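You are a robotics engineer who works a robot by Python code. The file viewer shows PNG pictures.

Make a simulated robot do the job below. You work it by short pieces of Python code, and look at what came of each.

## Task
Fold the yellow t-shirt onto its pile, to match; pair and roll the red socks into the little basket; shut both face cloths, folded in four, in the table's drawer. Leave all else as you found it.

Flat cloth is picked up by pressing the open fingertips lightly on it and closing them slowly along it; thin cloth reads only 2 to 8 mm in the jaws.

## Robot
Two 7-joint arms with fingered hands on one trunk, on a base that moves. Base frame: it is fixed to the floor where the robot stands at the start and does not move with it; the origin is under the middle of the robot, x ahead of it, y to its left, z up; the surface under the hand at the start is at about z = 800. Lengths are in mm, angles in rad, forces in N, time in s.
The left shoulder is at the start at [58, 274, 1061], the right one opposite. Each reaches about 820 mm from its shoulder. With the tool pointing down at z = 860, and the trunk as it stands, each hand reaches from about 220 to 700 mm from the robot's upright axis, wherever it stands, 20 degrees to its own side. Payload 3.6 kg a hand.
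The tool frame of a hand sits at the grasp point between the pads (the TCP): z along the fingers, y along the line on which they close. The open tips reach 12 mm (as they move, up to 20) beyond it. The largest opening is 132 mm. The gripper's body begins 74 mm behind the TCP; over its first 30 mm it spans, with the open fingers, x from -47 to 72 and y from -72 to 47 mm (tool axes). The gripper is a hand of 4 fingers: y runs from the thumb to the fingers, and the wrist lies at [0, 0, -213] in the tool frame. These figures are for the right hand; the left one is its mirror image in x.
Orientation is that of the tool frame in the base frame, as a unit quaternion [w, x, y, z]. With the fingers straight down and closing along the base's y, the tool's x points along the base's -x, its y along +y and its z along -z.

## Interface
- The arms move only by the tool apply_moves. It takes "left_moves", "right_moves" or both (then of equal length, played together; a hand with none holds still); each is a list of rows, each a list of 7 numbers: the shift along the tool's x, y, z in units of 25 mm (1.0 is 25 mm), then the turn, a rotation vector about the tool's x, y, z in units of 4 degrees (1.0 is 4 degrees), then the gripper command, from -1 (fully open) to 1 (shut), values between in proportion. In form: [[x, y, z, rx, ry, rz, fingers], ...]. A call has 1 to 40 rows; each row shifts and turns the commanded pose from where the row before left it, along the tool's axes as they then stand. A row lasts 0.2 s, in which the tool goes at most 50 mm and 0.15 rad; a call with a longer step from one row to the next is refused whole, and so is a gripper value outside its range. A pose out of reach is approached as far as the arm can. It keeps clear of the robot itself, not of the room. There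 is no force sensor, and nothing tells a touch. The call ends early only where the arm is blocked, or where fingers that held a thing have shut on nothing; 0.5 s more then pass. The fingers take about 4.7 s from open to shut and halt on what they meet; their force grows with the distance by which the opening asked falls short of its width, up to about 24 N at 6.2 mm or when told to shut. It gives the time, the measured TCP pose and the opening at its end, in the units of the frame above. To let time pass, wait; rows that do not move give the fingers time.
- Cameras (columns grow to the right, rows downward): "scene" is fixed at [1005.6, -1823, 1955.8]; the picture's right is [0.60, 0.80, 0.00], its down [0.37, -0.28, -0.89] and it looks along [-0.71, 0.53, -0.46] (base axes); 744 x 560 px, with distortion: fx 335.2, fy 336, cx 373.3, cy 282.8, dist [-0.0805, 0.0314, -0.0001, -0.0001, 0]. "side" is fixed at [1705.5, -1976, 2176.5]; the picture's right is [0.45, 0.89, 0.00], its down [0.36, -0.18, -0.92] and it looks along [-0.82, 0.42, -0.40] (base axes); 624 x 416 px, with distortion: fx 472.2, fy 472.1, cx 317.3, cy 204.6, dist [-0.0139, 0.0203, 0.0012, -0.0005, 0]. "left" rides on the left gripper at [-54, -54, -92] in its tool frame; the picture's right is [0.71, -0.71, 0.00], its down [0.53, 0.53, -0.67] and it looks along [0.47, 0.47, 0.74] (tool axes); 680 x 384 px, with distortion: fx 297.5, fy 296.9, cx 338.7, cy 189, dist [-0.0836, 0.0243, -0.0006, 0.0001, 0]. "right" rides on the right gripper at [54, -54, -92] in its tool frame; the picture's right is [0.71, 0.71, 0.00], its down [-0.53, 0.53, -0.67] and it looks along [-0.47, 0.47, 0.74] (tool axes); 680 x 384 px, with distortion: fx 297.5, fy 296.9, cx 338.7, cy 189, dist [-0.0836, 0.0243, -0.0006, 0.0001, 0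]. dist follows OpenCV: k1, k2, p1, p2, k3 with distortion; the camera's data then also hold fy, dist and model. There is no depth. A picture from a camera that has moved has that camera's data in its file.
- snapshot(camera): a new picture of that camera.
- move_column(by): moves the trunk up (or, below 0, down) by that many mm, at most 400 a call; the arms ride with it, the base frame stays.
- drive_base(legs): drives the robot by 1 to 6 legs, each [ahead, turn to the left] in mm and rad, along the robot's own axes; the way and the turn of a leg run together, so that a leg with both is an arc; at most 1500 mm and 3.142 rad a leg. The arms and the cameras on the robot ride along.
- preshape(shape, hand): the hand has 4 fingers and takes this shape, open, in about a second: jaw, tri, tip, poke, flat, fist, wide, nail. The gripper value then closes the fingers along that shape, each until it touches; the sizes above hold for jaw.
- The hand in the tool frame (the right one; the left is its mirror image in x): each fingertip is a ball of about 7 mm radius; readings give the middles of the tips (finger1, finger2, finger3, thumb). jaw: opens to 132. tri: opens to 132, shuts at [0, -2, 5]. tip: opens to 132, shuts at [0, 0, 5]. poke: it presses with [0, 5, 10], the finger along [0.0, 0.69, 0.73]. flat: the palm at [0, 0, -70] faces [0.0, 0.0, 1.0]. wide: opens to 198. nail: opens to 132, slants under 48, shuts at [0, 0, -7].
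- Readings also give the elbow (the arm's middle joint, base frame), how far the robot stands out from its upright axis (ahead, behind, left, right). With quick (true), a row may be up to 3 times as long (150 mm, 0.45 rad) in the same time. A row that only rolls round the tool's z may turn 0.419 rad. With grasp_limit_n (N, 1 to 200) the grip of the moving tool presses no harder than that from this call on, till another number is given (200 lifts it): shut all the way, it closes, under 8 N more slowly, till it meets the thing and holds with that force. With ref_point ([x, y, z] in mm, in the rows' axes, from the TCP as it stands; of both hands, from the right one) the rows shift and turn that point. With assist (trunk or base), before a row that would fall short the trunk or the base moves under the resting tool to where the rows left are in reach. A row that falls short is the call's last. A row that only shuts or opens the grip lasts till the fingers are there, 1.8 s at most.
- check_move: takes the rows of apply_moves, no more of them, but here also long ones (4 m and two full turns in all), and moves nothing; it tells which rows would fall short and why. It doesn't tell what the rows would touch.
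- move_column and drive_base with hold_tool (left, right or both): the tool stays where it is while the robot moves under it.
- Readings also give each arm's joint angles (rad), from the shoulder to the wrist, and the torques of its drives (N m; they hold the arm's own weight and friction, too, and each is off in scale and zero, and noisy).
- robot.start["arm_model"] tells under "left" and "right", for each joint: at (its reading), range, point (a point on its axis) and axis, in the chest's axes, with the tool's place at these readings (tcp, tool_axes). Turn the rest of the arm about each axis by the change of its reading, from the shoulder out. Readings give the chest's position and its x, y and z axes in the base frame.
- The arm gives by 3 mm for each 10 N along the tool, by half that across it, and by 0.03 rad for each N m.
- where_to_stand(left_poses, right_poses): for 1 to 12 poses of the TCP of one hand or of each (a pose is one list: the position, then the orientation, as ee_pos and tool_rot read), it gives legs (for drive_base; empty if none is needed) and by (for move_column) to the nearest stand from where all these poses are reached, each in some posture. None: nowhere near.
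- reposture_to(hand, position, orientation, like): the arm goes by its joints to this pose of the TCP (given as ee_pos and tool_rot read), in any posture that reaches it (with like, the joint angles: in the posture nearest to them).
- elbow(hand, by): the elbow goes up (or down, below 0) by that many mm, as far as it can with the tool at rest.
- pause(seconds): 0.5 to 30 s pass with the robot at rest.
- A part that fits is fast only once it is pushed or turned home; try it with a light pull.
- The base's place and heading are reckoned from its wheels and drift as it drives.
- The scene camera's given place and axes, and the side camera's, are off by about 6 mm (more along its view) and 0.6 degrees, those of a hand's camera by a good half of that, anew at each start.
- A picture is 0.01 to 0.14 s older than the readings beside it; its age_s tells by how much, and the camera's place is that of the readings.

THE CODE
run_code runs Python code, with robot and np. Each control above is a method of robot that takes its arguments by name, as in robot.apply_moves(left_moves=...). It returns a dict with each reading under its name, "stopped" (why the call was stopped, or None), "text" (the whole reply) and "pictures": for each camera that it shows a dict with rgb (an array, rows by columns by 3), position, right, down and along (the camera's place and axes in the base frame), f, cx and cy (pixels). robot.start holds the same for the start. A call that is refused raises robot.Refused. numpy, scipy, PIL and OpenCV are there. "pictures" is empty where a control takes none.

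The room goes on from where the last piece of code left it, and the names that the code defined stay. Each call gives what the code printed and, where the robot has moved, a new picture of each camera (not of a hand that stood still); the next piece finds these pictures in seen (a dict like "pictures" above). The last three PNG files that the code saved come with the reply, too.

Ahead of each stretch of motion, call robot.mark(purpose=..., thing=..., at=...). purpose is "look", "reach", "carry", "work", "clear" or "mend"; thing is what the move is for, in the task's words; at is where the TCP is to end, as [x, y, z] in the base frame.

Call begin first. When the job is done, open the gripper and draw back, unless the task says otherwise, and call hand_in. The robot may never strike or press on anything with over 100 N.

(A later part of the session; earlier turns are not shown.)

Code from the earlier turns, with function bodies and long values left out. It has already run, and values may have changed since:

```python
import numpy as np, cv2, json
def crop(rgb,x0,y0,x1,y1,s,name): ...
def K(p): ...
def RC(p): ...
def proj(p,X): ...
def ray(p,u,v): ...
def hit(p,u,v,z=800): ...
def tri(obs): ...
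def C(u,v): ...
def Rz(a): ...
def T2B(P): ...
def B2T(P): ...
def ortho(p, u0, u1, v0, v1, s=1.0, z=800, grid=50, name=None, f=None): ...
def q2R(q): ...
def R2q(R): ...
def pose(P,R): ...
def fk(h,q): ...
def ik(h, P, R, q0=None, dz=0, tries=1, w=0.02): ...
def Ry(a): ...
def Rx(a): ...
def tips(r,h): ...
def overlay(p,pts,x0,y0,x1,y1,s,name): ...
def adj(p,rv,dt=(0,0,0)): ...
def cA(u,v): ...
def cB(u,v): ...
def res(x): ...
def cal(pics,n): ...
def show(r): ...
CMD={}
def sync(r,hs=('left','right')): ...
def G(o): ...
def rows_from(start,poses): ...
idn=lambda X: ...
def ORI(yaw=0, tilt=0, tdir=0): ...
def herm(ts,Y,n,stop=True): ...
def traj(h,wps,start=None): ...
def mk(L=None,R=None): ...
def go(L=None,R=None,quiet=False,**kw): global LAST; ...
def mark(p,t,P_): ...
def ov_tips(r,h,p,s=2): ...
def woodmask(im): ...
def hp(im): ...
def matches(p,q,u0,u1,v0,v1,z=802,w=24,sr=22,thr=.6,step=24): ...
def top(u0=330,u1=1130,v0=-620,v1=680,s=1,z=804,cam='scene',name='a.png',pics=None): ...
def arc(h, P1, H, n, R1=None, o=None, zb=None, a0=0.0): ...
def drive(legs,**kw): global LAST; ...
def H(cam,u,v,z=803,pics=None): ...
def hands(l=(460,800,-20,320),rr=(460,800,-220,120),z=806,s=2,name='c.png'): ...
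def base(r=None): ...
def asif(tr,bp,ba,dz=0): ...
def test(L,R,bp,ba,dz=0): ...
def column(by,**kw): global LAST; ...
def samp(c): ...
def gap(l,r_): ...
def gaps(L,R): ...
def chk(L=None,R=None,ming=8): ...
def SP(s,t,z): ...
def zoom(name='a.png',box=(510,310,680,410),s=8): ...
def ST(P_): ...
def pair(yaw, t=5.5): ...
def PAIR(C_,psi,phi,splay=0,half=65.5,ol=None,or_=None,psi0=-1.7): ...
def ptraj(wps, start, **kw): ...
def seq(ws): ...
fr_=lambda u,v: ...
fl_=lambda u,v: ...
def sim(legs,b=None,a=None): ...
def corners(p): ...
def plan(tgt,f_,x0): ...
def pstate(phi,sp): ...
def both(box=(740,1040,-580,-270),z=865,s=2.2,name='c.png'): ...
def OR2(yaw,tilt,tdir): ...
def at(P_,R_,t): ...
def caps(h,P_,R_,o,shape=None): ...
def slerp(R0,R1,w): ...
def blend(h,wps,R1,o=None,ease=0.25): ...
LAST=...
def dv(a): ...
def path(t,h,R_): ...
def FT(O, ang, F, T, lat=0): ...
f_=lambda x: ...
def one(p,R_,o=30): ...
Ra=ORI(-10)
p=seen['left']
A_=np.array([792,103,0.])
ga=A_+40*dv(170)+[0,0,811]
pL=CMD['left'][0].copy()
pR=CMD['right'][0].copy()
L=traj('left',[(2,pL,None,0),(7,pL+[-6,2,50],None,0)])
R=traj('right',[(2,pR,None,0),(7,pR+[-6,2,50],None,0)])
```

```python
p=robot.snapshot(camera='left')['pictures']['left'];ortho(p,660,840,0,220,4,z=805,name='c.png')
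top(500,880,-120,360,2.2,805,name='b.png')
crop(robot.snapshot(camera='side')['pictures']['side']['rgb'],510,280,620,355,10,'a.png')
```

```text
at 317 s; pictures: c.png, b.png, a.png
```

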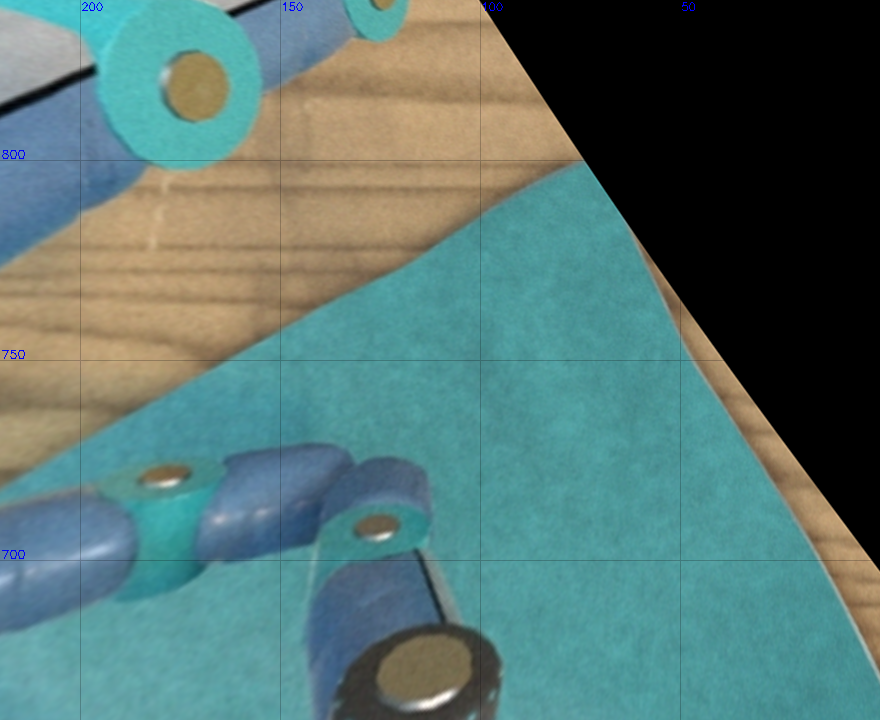

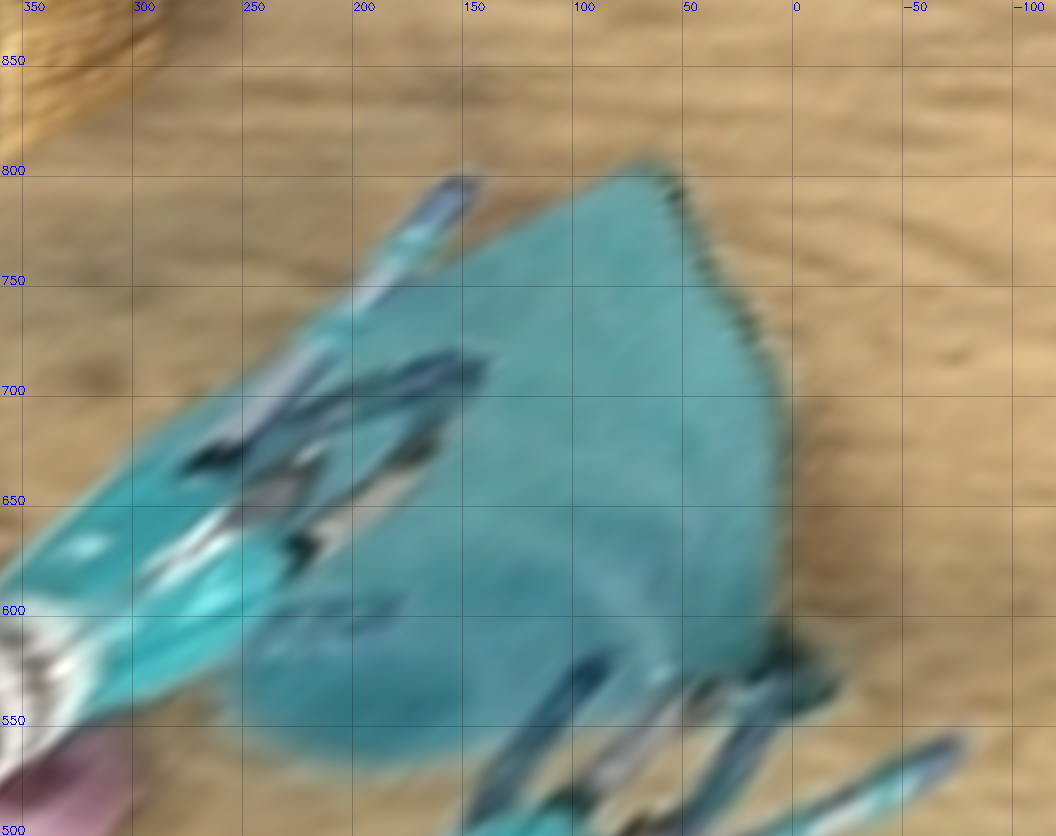

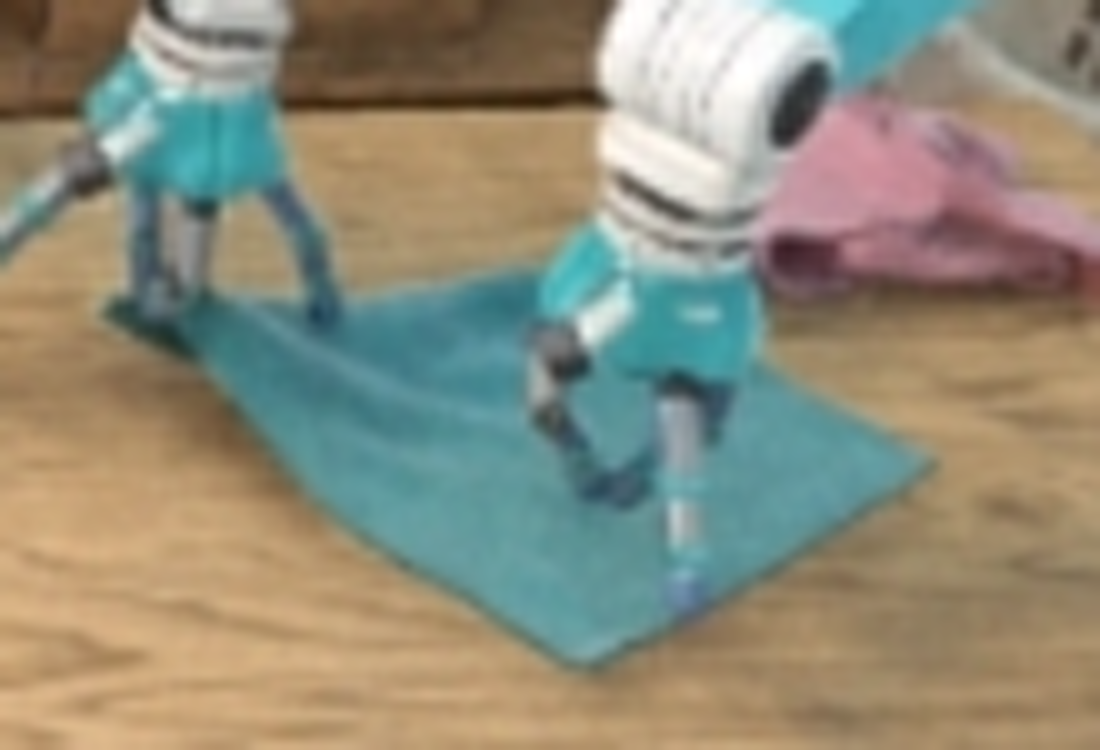

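```python
O=np.array([781,61,0.])
w=[(8,*FT(O,-60,(-40,828),(13,826))),(11,*FT(O,-60,(-40,806),(13,804))),(12,None,None,None),(15,*FT(O,-60,(-40,806),(-2,804.5))),(18,*FT(O,-60,(-40,807),(-15,811)))]
mark('mend','face cloth (teal)',w[-1][1])
L=traj('left',w)
if chk(L,None):
    r=go(L,None)
    crop(robot.snapshot(camera='left')['pictures']['left']['rgb'],190,30,520,270,4,'a.png')
```

```text
gaps [50, 43, 36, 34, 40, 52, 62, 67, 70, 74, 76, 76, 75, 73, 71, 68, 65, 63]
left_moves 18 max step 9.5 max rot 0.129
every row is in reach
left at [766.5  85.8 813.8] err [-0.4  0.3 -0.1] [ 0.007 -0.003 -0.005] open 17.9 tips [[-82.2, -0.4, 1.3], [-0.3, 5.4, 0.5], [85.0, -0.1, -1.3], [0.2, -9.1, 1.5]] q [ 1.4   0.68 -1.36  1.27 -1.61  1.25 -0.05]
at 321 s; pictures: scene, left, side, a.png
```

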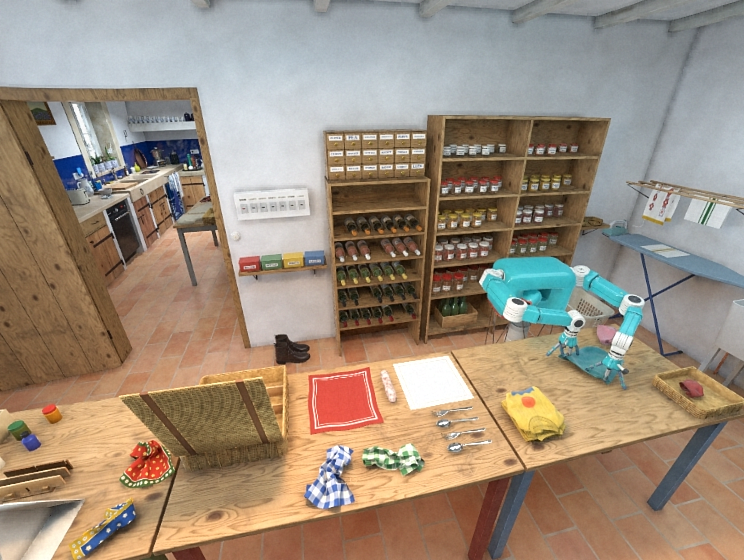

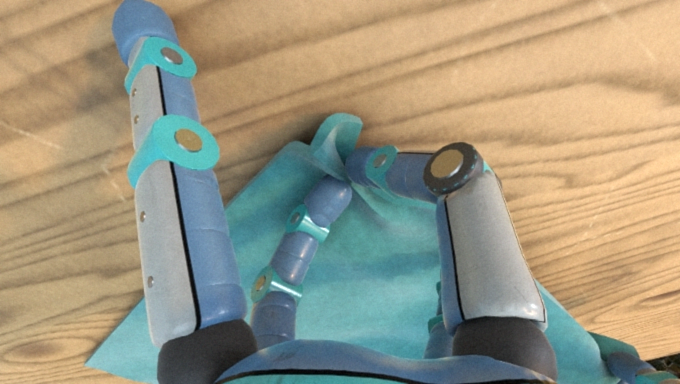

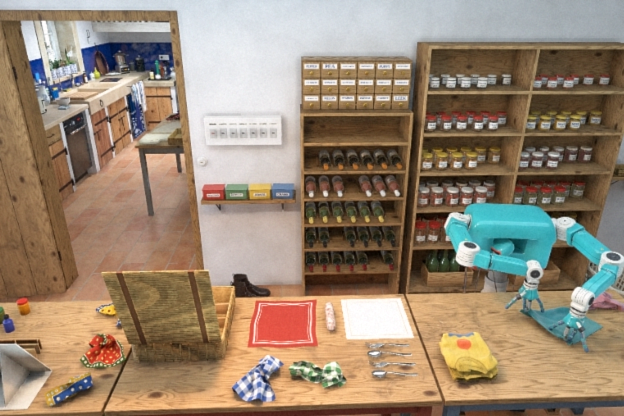

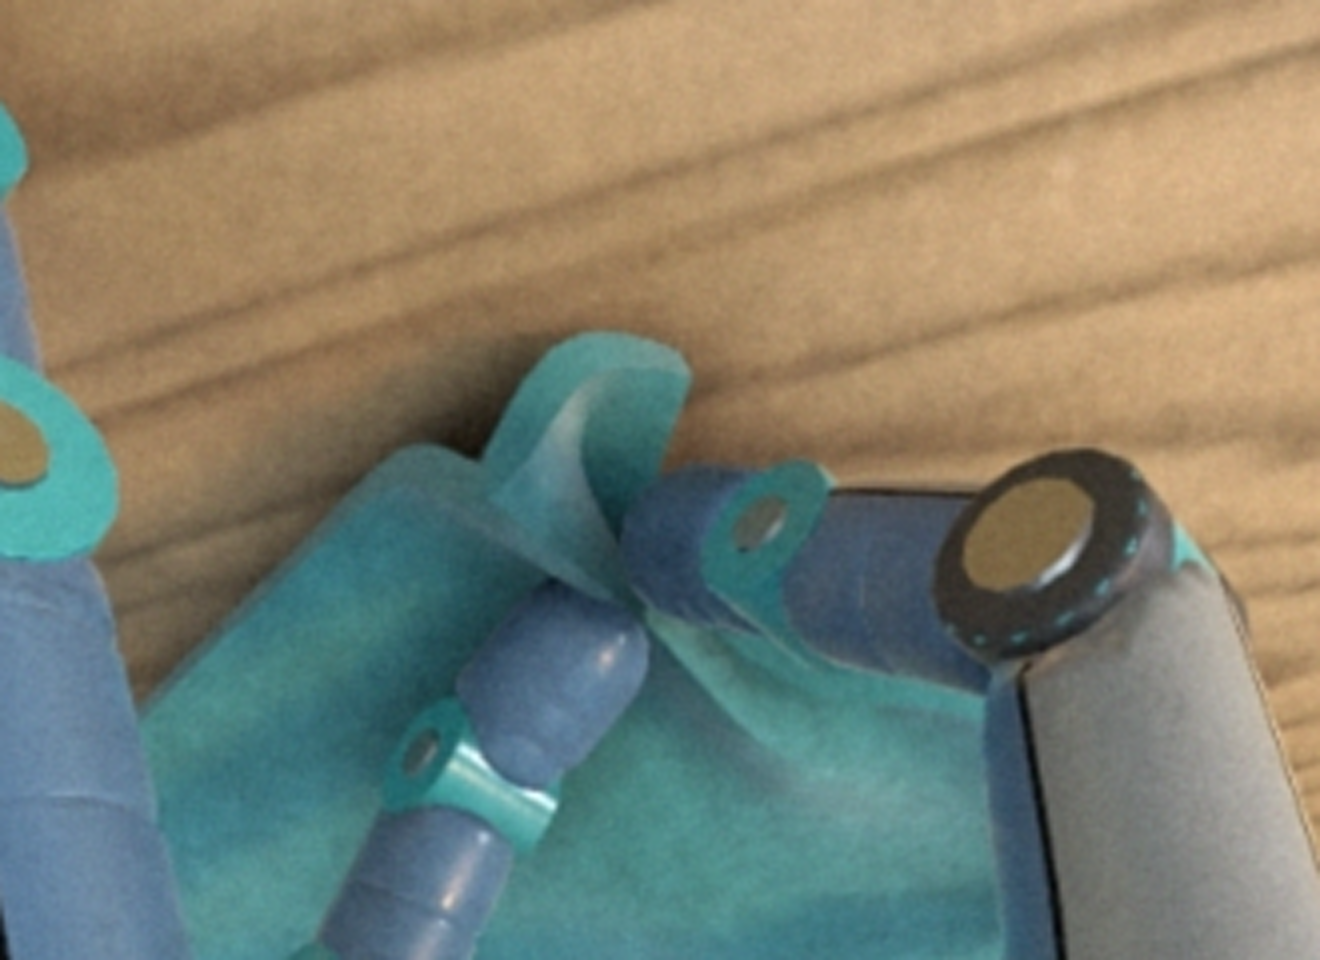

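```python
mark('work','face cloth (teal)',[690,-80,1100])
pL=CMD['left'][0].copy();pR=CMD['right'][0].copy()
L=traj('left',[(7,pL+[-12,0,62],ORI(32),4)])
R=traj('right',[(7,pR+[-2,-6,16])])
if chk(L,R):
    r=go(L,R)
    zoom('a.png',(520,305,680,400),8)
```

```text
gaps [62, 58, 53, 48, 45, 43, 42]
left_moves 7 max step 13.4 max rot 0.035
right_moves 7 max step 3.7 max rot 0.0
every row is in reach
left at [754.2  85.6 876. ] err [-0.7  0.1  0.1] [-0.     0.004 -0.007] open 14.3 tips [[-83.0, -0.1, 1.1], [-0.6, 7.0, 1.2], [76.1, 0.6, 4.0], [0.8, -8.0, 3.2]] q [ 1.54  0.65 -1.36  1.22 -1.51  1.49 -0.01]
right at [597.4 -46.3 876.5] err [-0.5  0.8  0. ] [-0.002 -0.003 -0.004] open 14.0 tips [[83.0, -0.1, 0.3], [-0.3, 7.1, 0.7], [-74.5, 1.1, 4.4], [0.3, -8.1, 3.0]] q [ 1.62  0.43 -1.37  1.58 -1.54  1.48  1.51]
at 324 s; pictures: scene, right, left, side, a.png
```

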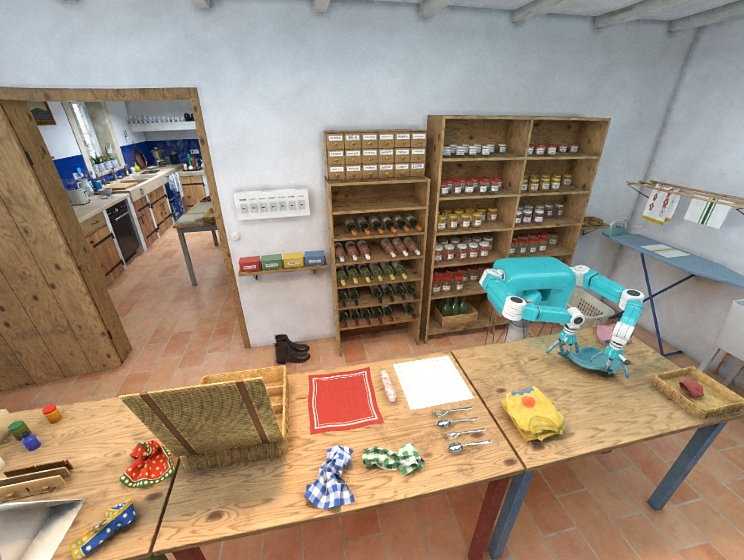

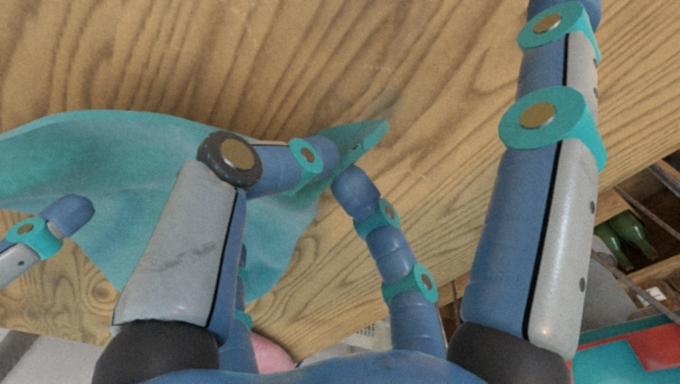

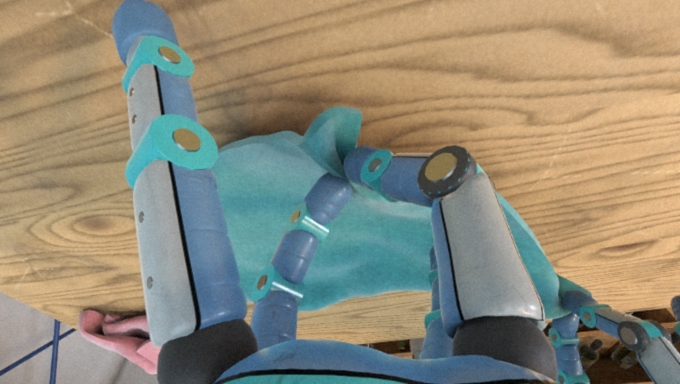

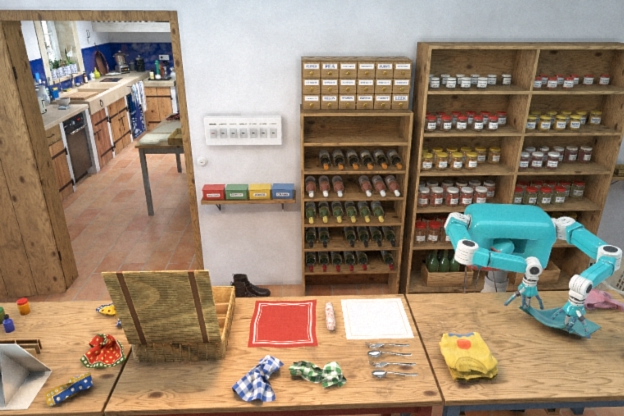

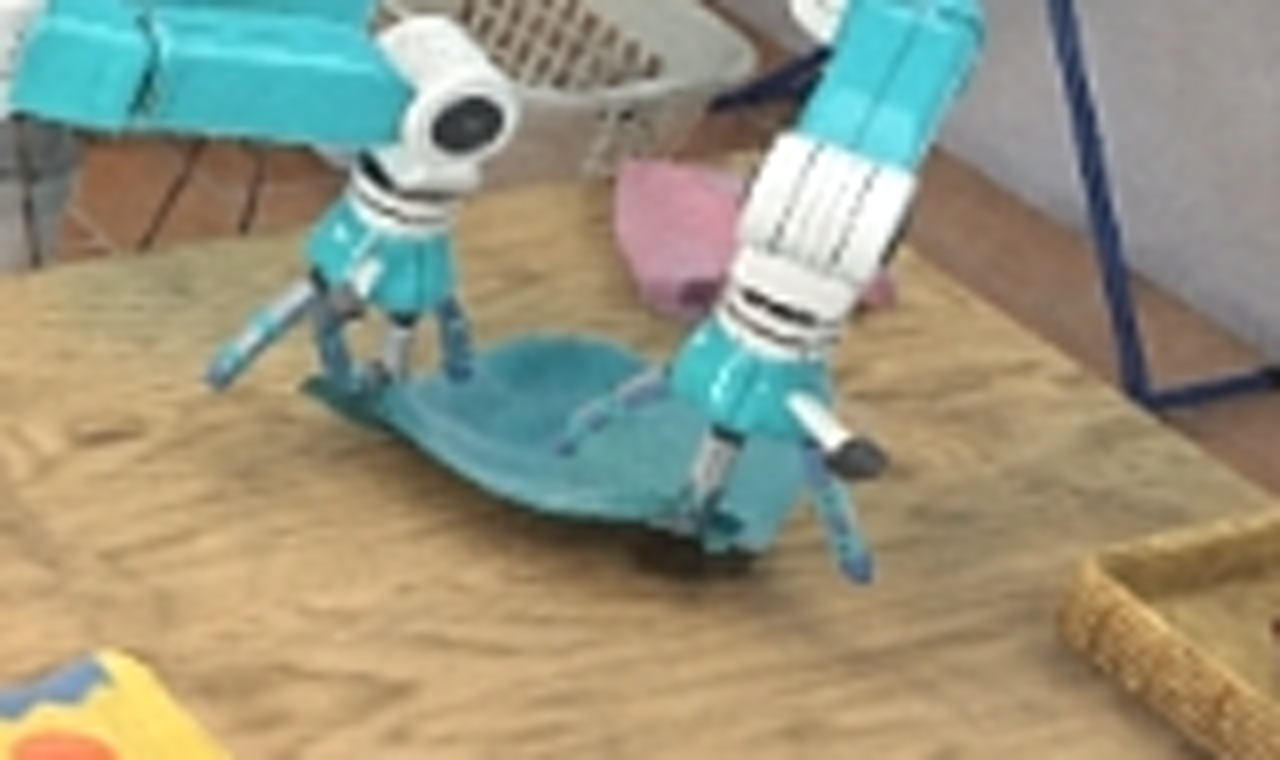

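```python
def pair(wps,n=None):
    # wps: (row, centre(u,v,z), direction of right->left, spacing, forward tilt, dz of left, extra yaw l, extra yaw r)
    ts=[w[0] for w in wps];V=[np.r_[w[1],w[2:]] for w in wps];n=int(ts[-1]);X=herm(ts,V,n);L=[];R=[]
    for x in X:
        c=x[:3];th,sp,tl,dz,yl,yr=x[3:]
        e=dv(th)*sp/2+[0,0,dz/2]
        L.append((c+e,ORI(th+yl,tl,th-90),CMD['left'][2]));R.append((c-e,ORI(th+yr,tl,th-90),CMD['right'][2]))
    return L,R
def now():
    a,b=CMD['left'][0],CMD['right'][0];e=a-b
    return (a+b)/2,np.degrees(np.arctan2(e[1],e[0])),np.hypot(e[0],e[1]),e[2]
c,th,sp,dz=now();print(c,th,sp,dz)
yl=32-th;yr=80-th
L,R=pair([(0,c,th,sp,0,dz,yl,yr),(8,[640,20,1000],52,214,12,0,yl,yr),(15,[645,-60,1095],72,216,28,0,yl,yr),(23,[670,-190,1100],90,216,30,0,yl,yr)])
mark('work','face cloth (teal)',L[-1][0])
if chk(L,R):
    r=go(L,R)
    zoom('a.png',(470,270,640,410),7)
    crop(robot.snapshot(camera='side')['pictures']['side']['rgb'],430,210,600,350,7,'b.png')
```

```text
[676.38193513  19.22896424 876.21860158] 40.18123260628546 205.424941371088 -0.5627968404164676
gaps [42, 43, 44, 45, 46, 47, 47, 48, 48, 48, 49, 49, 49, 49, 49, 49, 49, 49, 49, 49, 49, 49, 49]
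left_moves 23 max step 22.3 max rot 0.074
right_moves 23 max step 24.5 max rot 0.074
every row is in reach
left at [ 669.   -81.9 1099.8] err [-1.   0.1 -0.2] [ 0.002 -0.001 -0.002] open 14.0 tips [[-83.0, -0.1, 1.1], [-0.1, 6.5, 1.1], [76.1, 0.6, 4.0], [0.8, -8.0, 3.2]] q [ 2.05  0.43 -1.29  1.41 -1.66  1.64  1.39]
right at [ 669.2 -298.1 1100.2] err [-0.8 -0.1  0.2] [ 0.002 -0.003 -0.003] open 13.7 tips [[83.0, -0.1, 0.3], [-0.5, 5.4, 1.0], [-74.5, 1.1, 4.4], [0.3, -8.1, 3.0]] q [ 1.72  1.22 -1.13  1.84 -1.61  1.47  0.21]
at 329 s; pictures: scene, right, left, side, a.png, b.png
```

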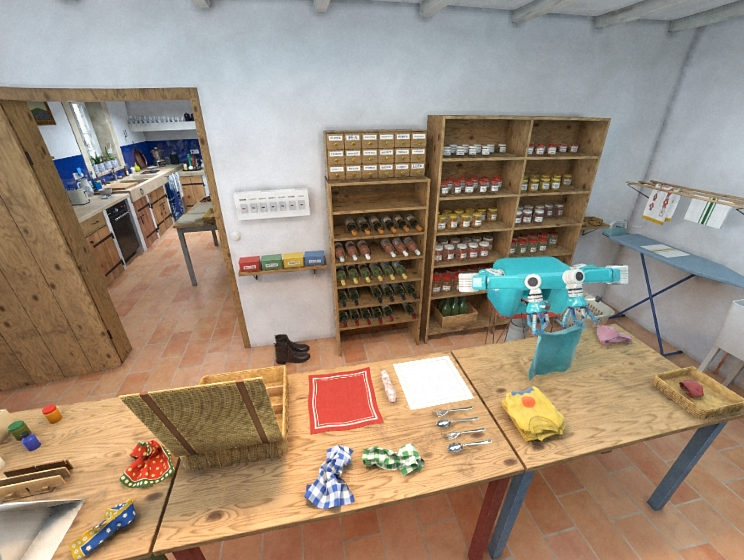

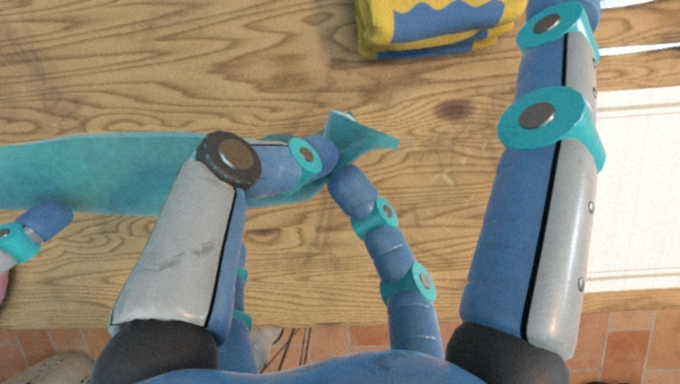

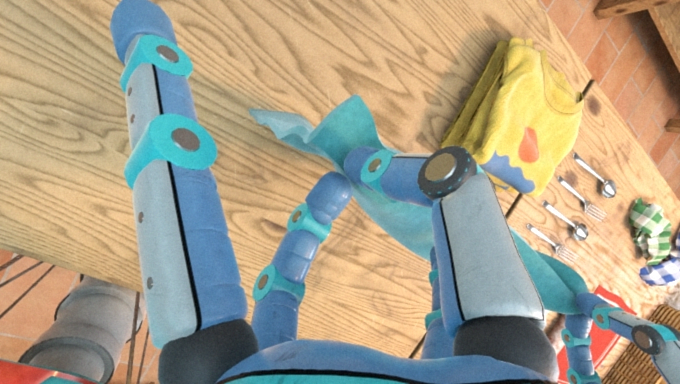

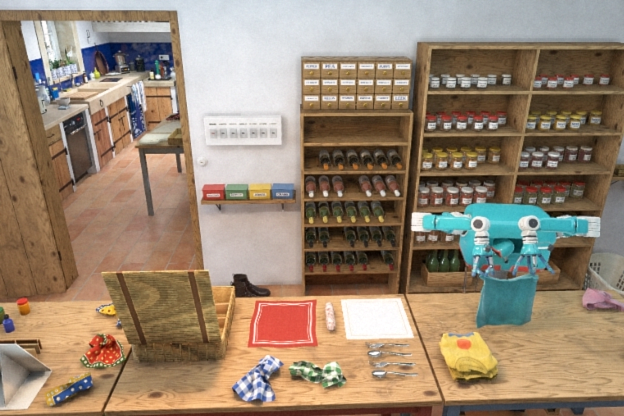

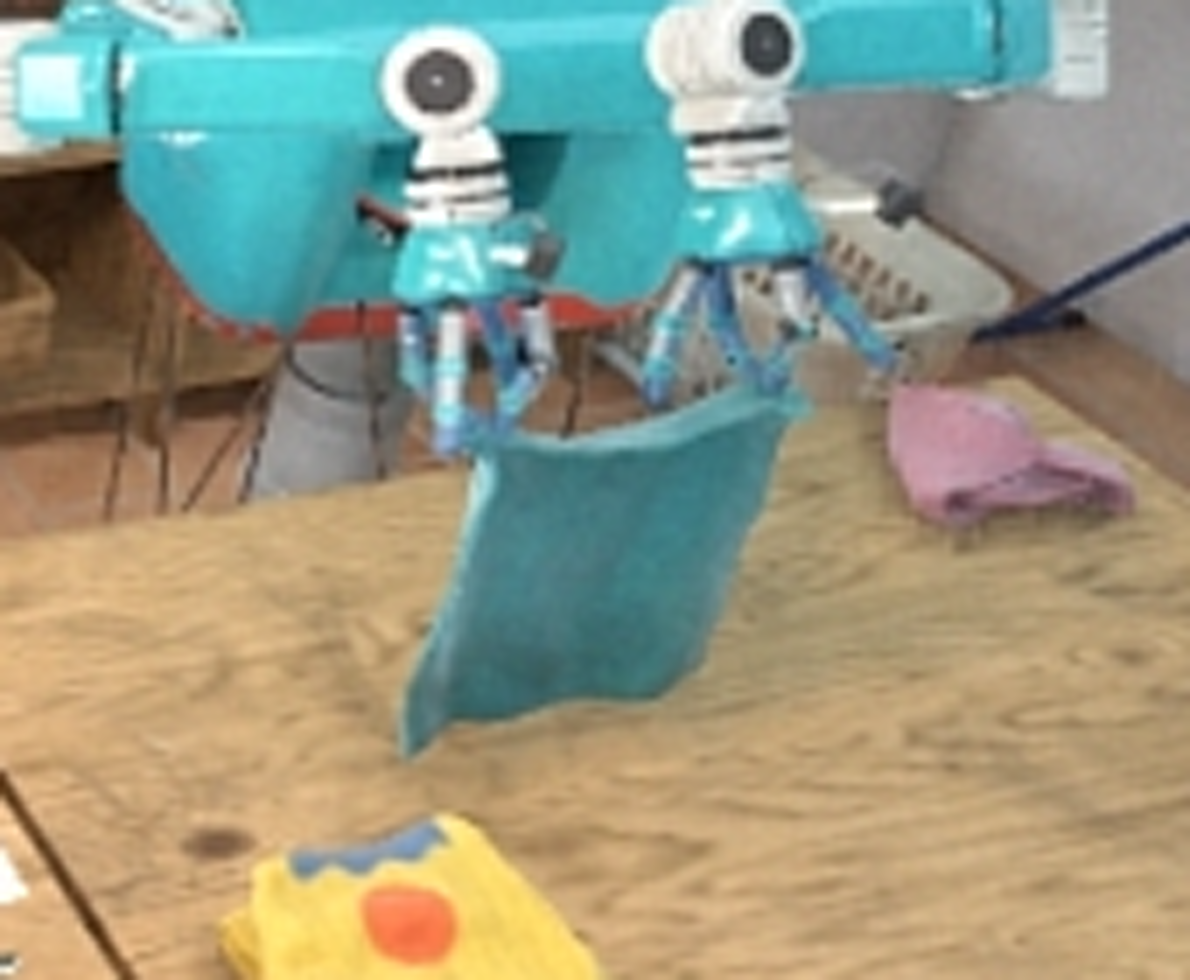

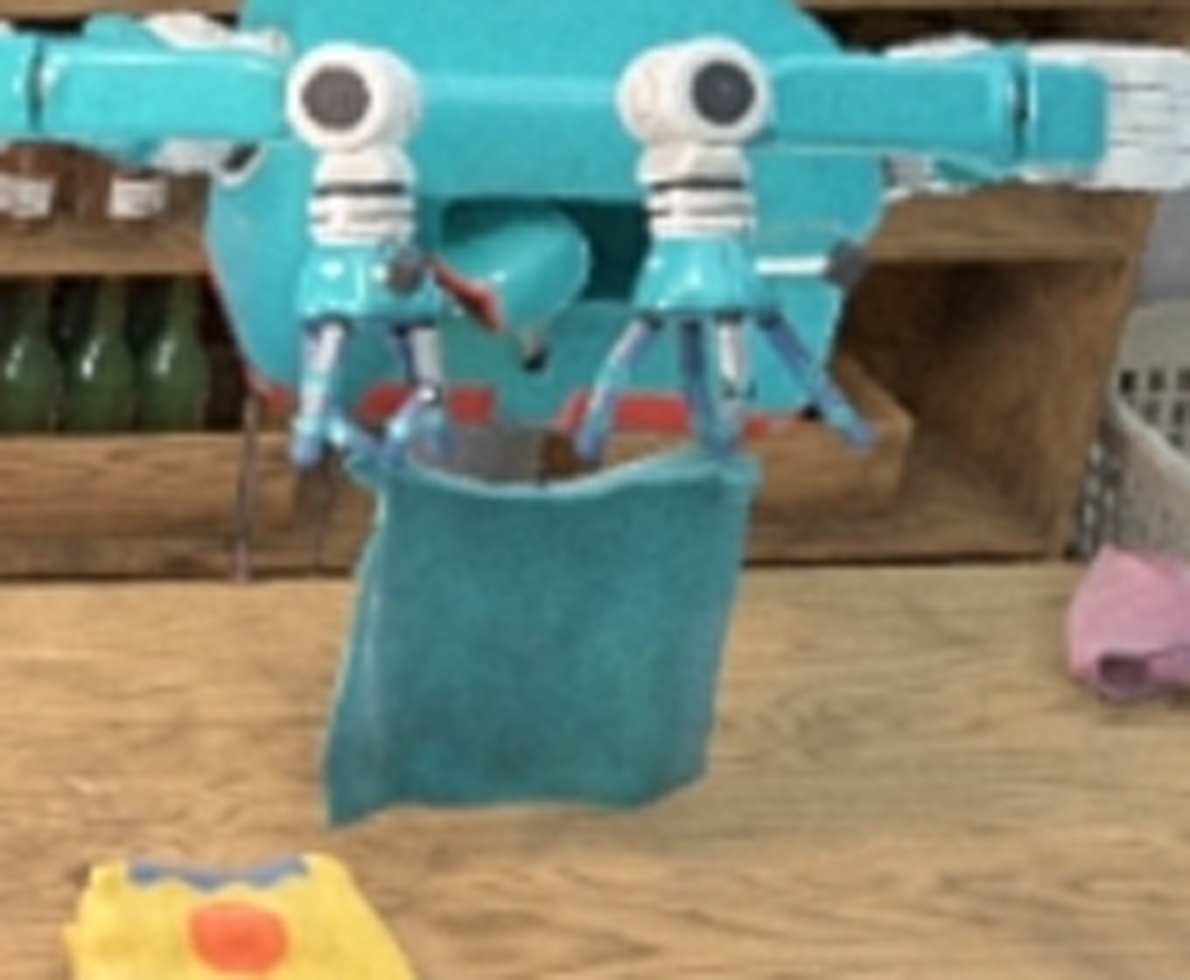

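```python
c,th,sp,dz=now()
L,R=pair([(0,c,th,sp,30,dz,yl,yr),(3,[668,-190,1080],90,222,27,0,yl,yr),(7,[615,-190,1038],90,224,18,0,yl,yr),(12,[525,-190,980],90,224,6,0,yl,yr),(18,[442,-190,930],90,224,-4,0,yl,yr)])
mark('work','face cloth (teal)',L[-1][0])
if chk(L,R):
    r=go(L,R)
    top(380,780,-400,20,2.4,805,name='b.png')
    zoom('a.png',(470,300,610,400),8)
    top(380,780,-400,20,2.4,805,cam='side',name='c.png')
```

```text
gaps [50, 52, 54, 54, 55, 55, 55, 55, 55, 55, 55, 55, 55, 55, 55, 55, 55, 55]
left_moves 18 max step 22.8 max rot 0.044
right_moves 18 max step 22.8 max rot 0.044
every row is in reach
left at [441.6 -77.1 930.4] err [-0.4  0.9  0.4] [ 0.002 -0.004 -0.006] open 5.9 tips [[-92.9, 0.2, -6.3], [-0.3, 4.7, 3.3], [92.9, -0.3, -6.7], [-0.1, -6.0, 3.9]] q [ 1.75  0.3  -1.26  1.87 -1.4   1.52  1.9 ]
right at [ 441.5 -301.2  929.9] err [-0.5  0.8 -0.1] [-0.001 -0.006 -0.001] open 13.4 tips [[83.0, -0.1, 0.3], [0.8, 5.9, 1.4], [-74.5, 1.1, 4.4], [0.3, -8.1, 3.0]] q [ 1.44  1.43 -1.22  2.41 -1.34  1.49  0.46]
STOPPED stopped in row 18 (left hand): the held thing left the tool; the commanded pose is now the measured one
time: 333.1
left_ee_pos: [372.9, -248.7, 930.4]
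left_tool_rot: [-0.019, -0.482, 0.875, 0.027]
left_opening: 5.9
left_shape: tip
left_fingertips: [[-92.9, 0.2, -6.3], [-0.3, 4.7, 3.3], [92.9, -0.3, -6.7], [-0.1, -6.0, 3.9]]
left_joint angles: [1.749, 0.302, -1.264, 1.871, -1.398, 1.515, 1.902]
left_joint torques: [11.7, 3.41, 5.29, -0.35, -0.04, -0.09, 0.01]
left_elbow: [592.0, -52.9, 1149.1]
right_ee_pos: [282.4, -453.7, 929.9]
right_tool_rot: [0.008, 0.798, -0.602, -0.031]
right_opening: 13.4
right_shape: tip
right_fingertips: [[83.0, -0.1, 0.3], [0.8, 5.9, 1.4], [-74.5, 1.1, 4.4], [0.3, -8.1, 3.0]]
right_joint angles: [1.443, 1.433, -1.218, 2.414, -1.339, 1.492, 0.464]
right_joint torques: [7.96, 4.61, 3.99, -1.07, -0.12, 0.02, -0.04]
right_elbow: [64.0, -631.8, 1168.9]
left joints allow a turn about the tool's z of: [4.887, -1.92]
right joints allow a turn about the tool's z of: [2.443, -3.491]
trunk travel left (down, up): [-368.0, 308.0]
robot x, y, heading: [162.2, -61.3, -0.551]
stands out: [420.0, 250.0, 340.0, 610.0]
chest position: [174.6, -67.8, 1091.0]
chest axes: [[0.8515, -0.5217, -0.0536], [0.5224, 0.8527, 0.0], [0.0458, -0.028, 0.9986]]
stopped in row 18 (left hand): the held thing left the tool; the commanded pose is now the measured one
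at 333 s; pictures: scene, right, left, side, b.png, a.png, c.png
```

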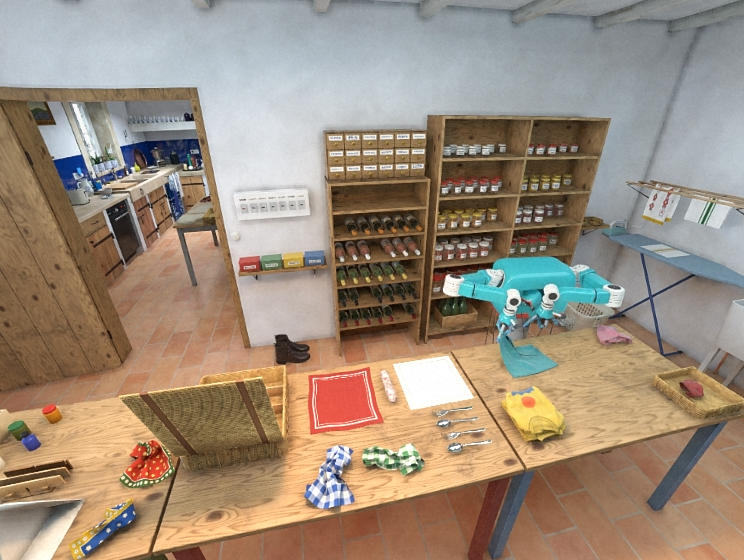

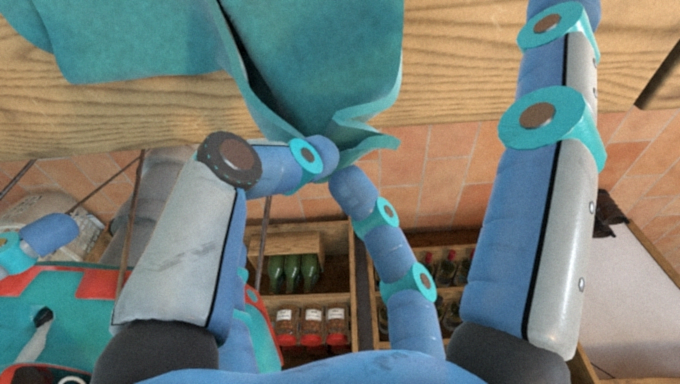

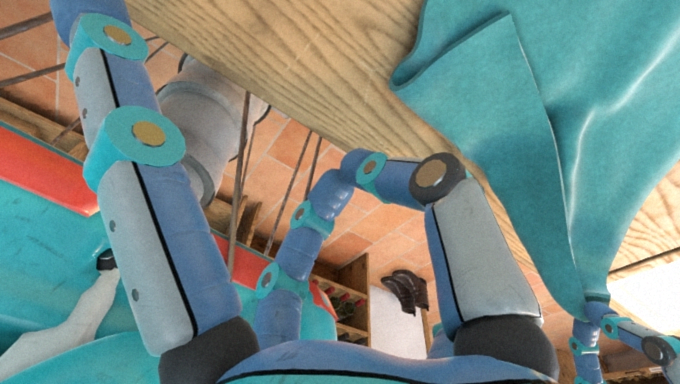

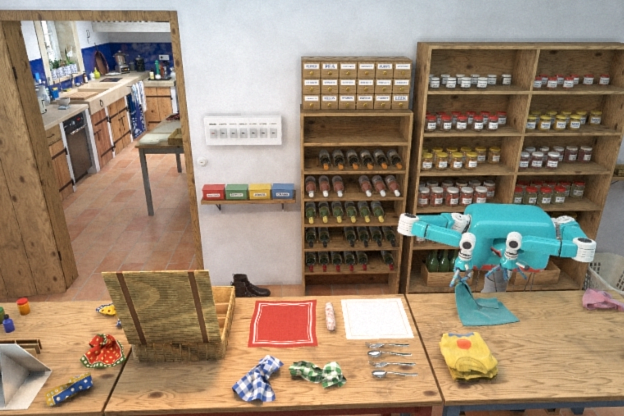

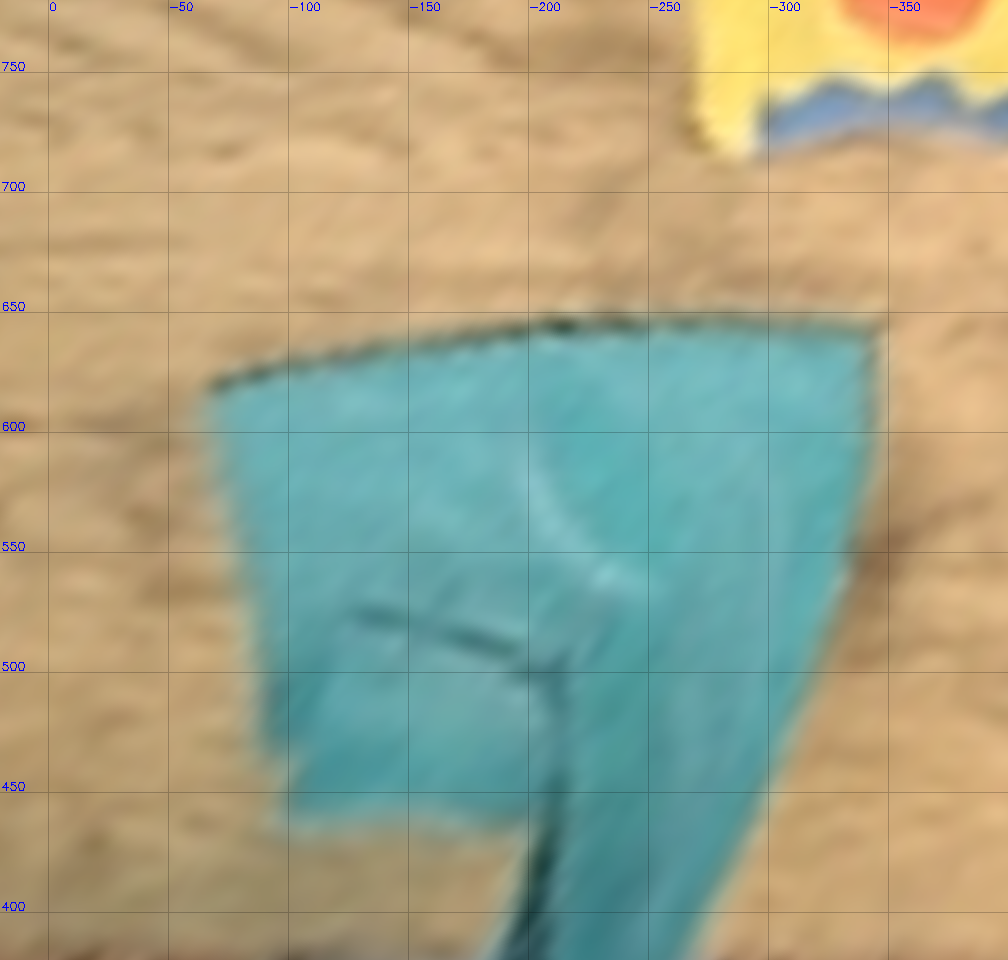

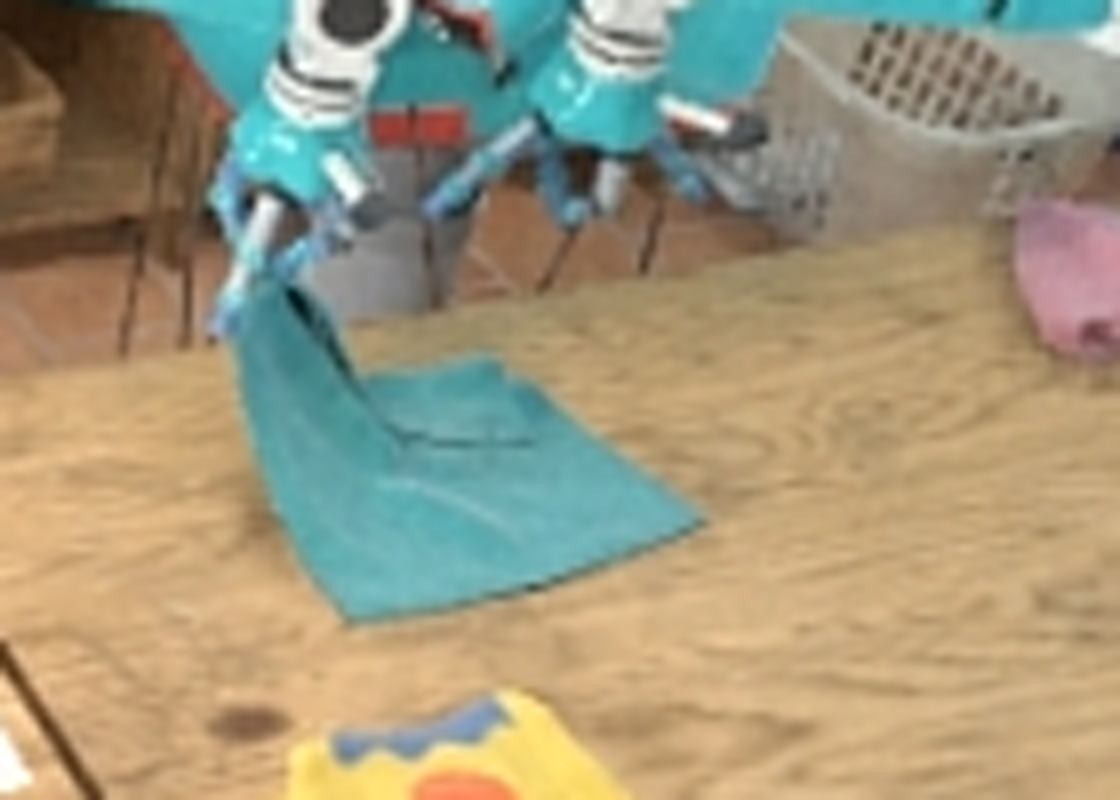

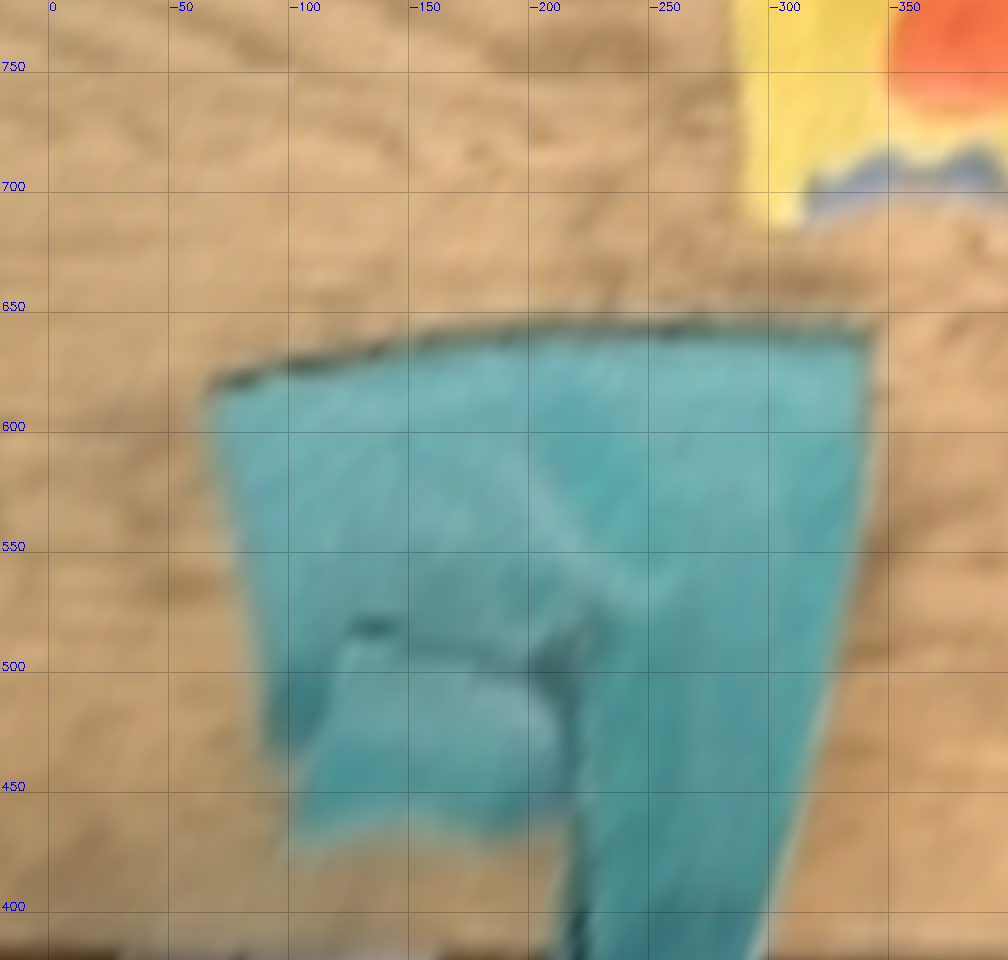

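```python
sync(LAST)
CMD['left'][2]=4;CMD['right'][2]=0
P_=hands((380,600,-300,-40),(380,600,-340,-80),z=812,s=2.4)
crop(P_['left']['rgb'],360,0,680,240,4,'a.png')
crop(P_['right']['rgb'],0,0,420,200,3,'b.png')
print(B2T(P_['left']['position']),B2T(P_['right']['position']))
```

```text
[ 508.95747032  -31.16269253 1019.2       ] [ 524.1836323  -308.28480279 1016.6       ]
at 333 s; pictures: c.png, a.png, b.png
```

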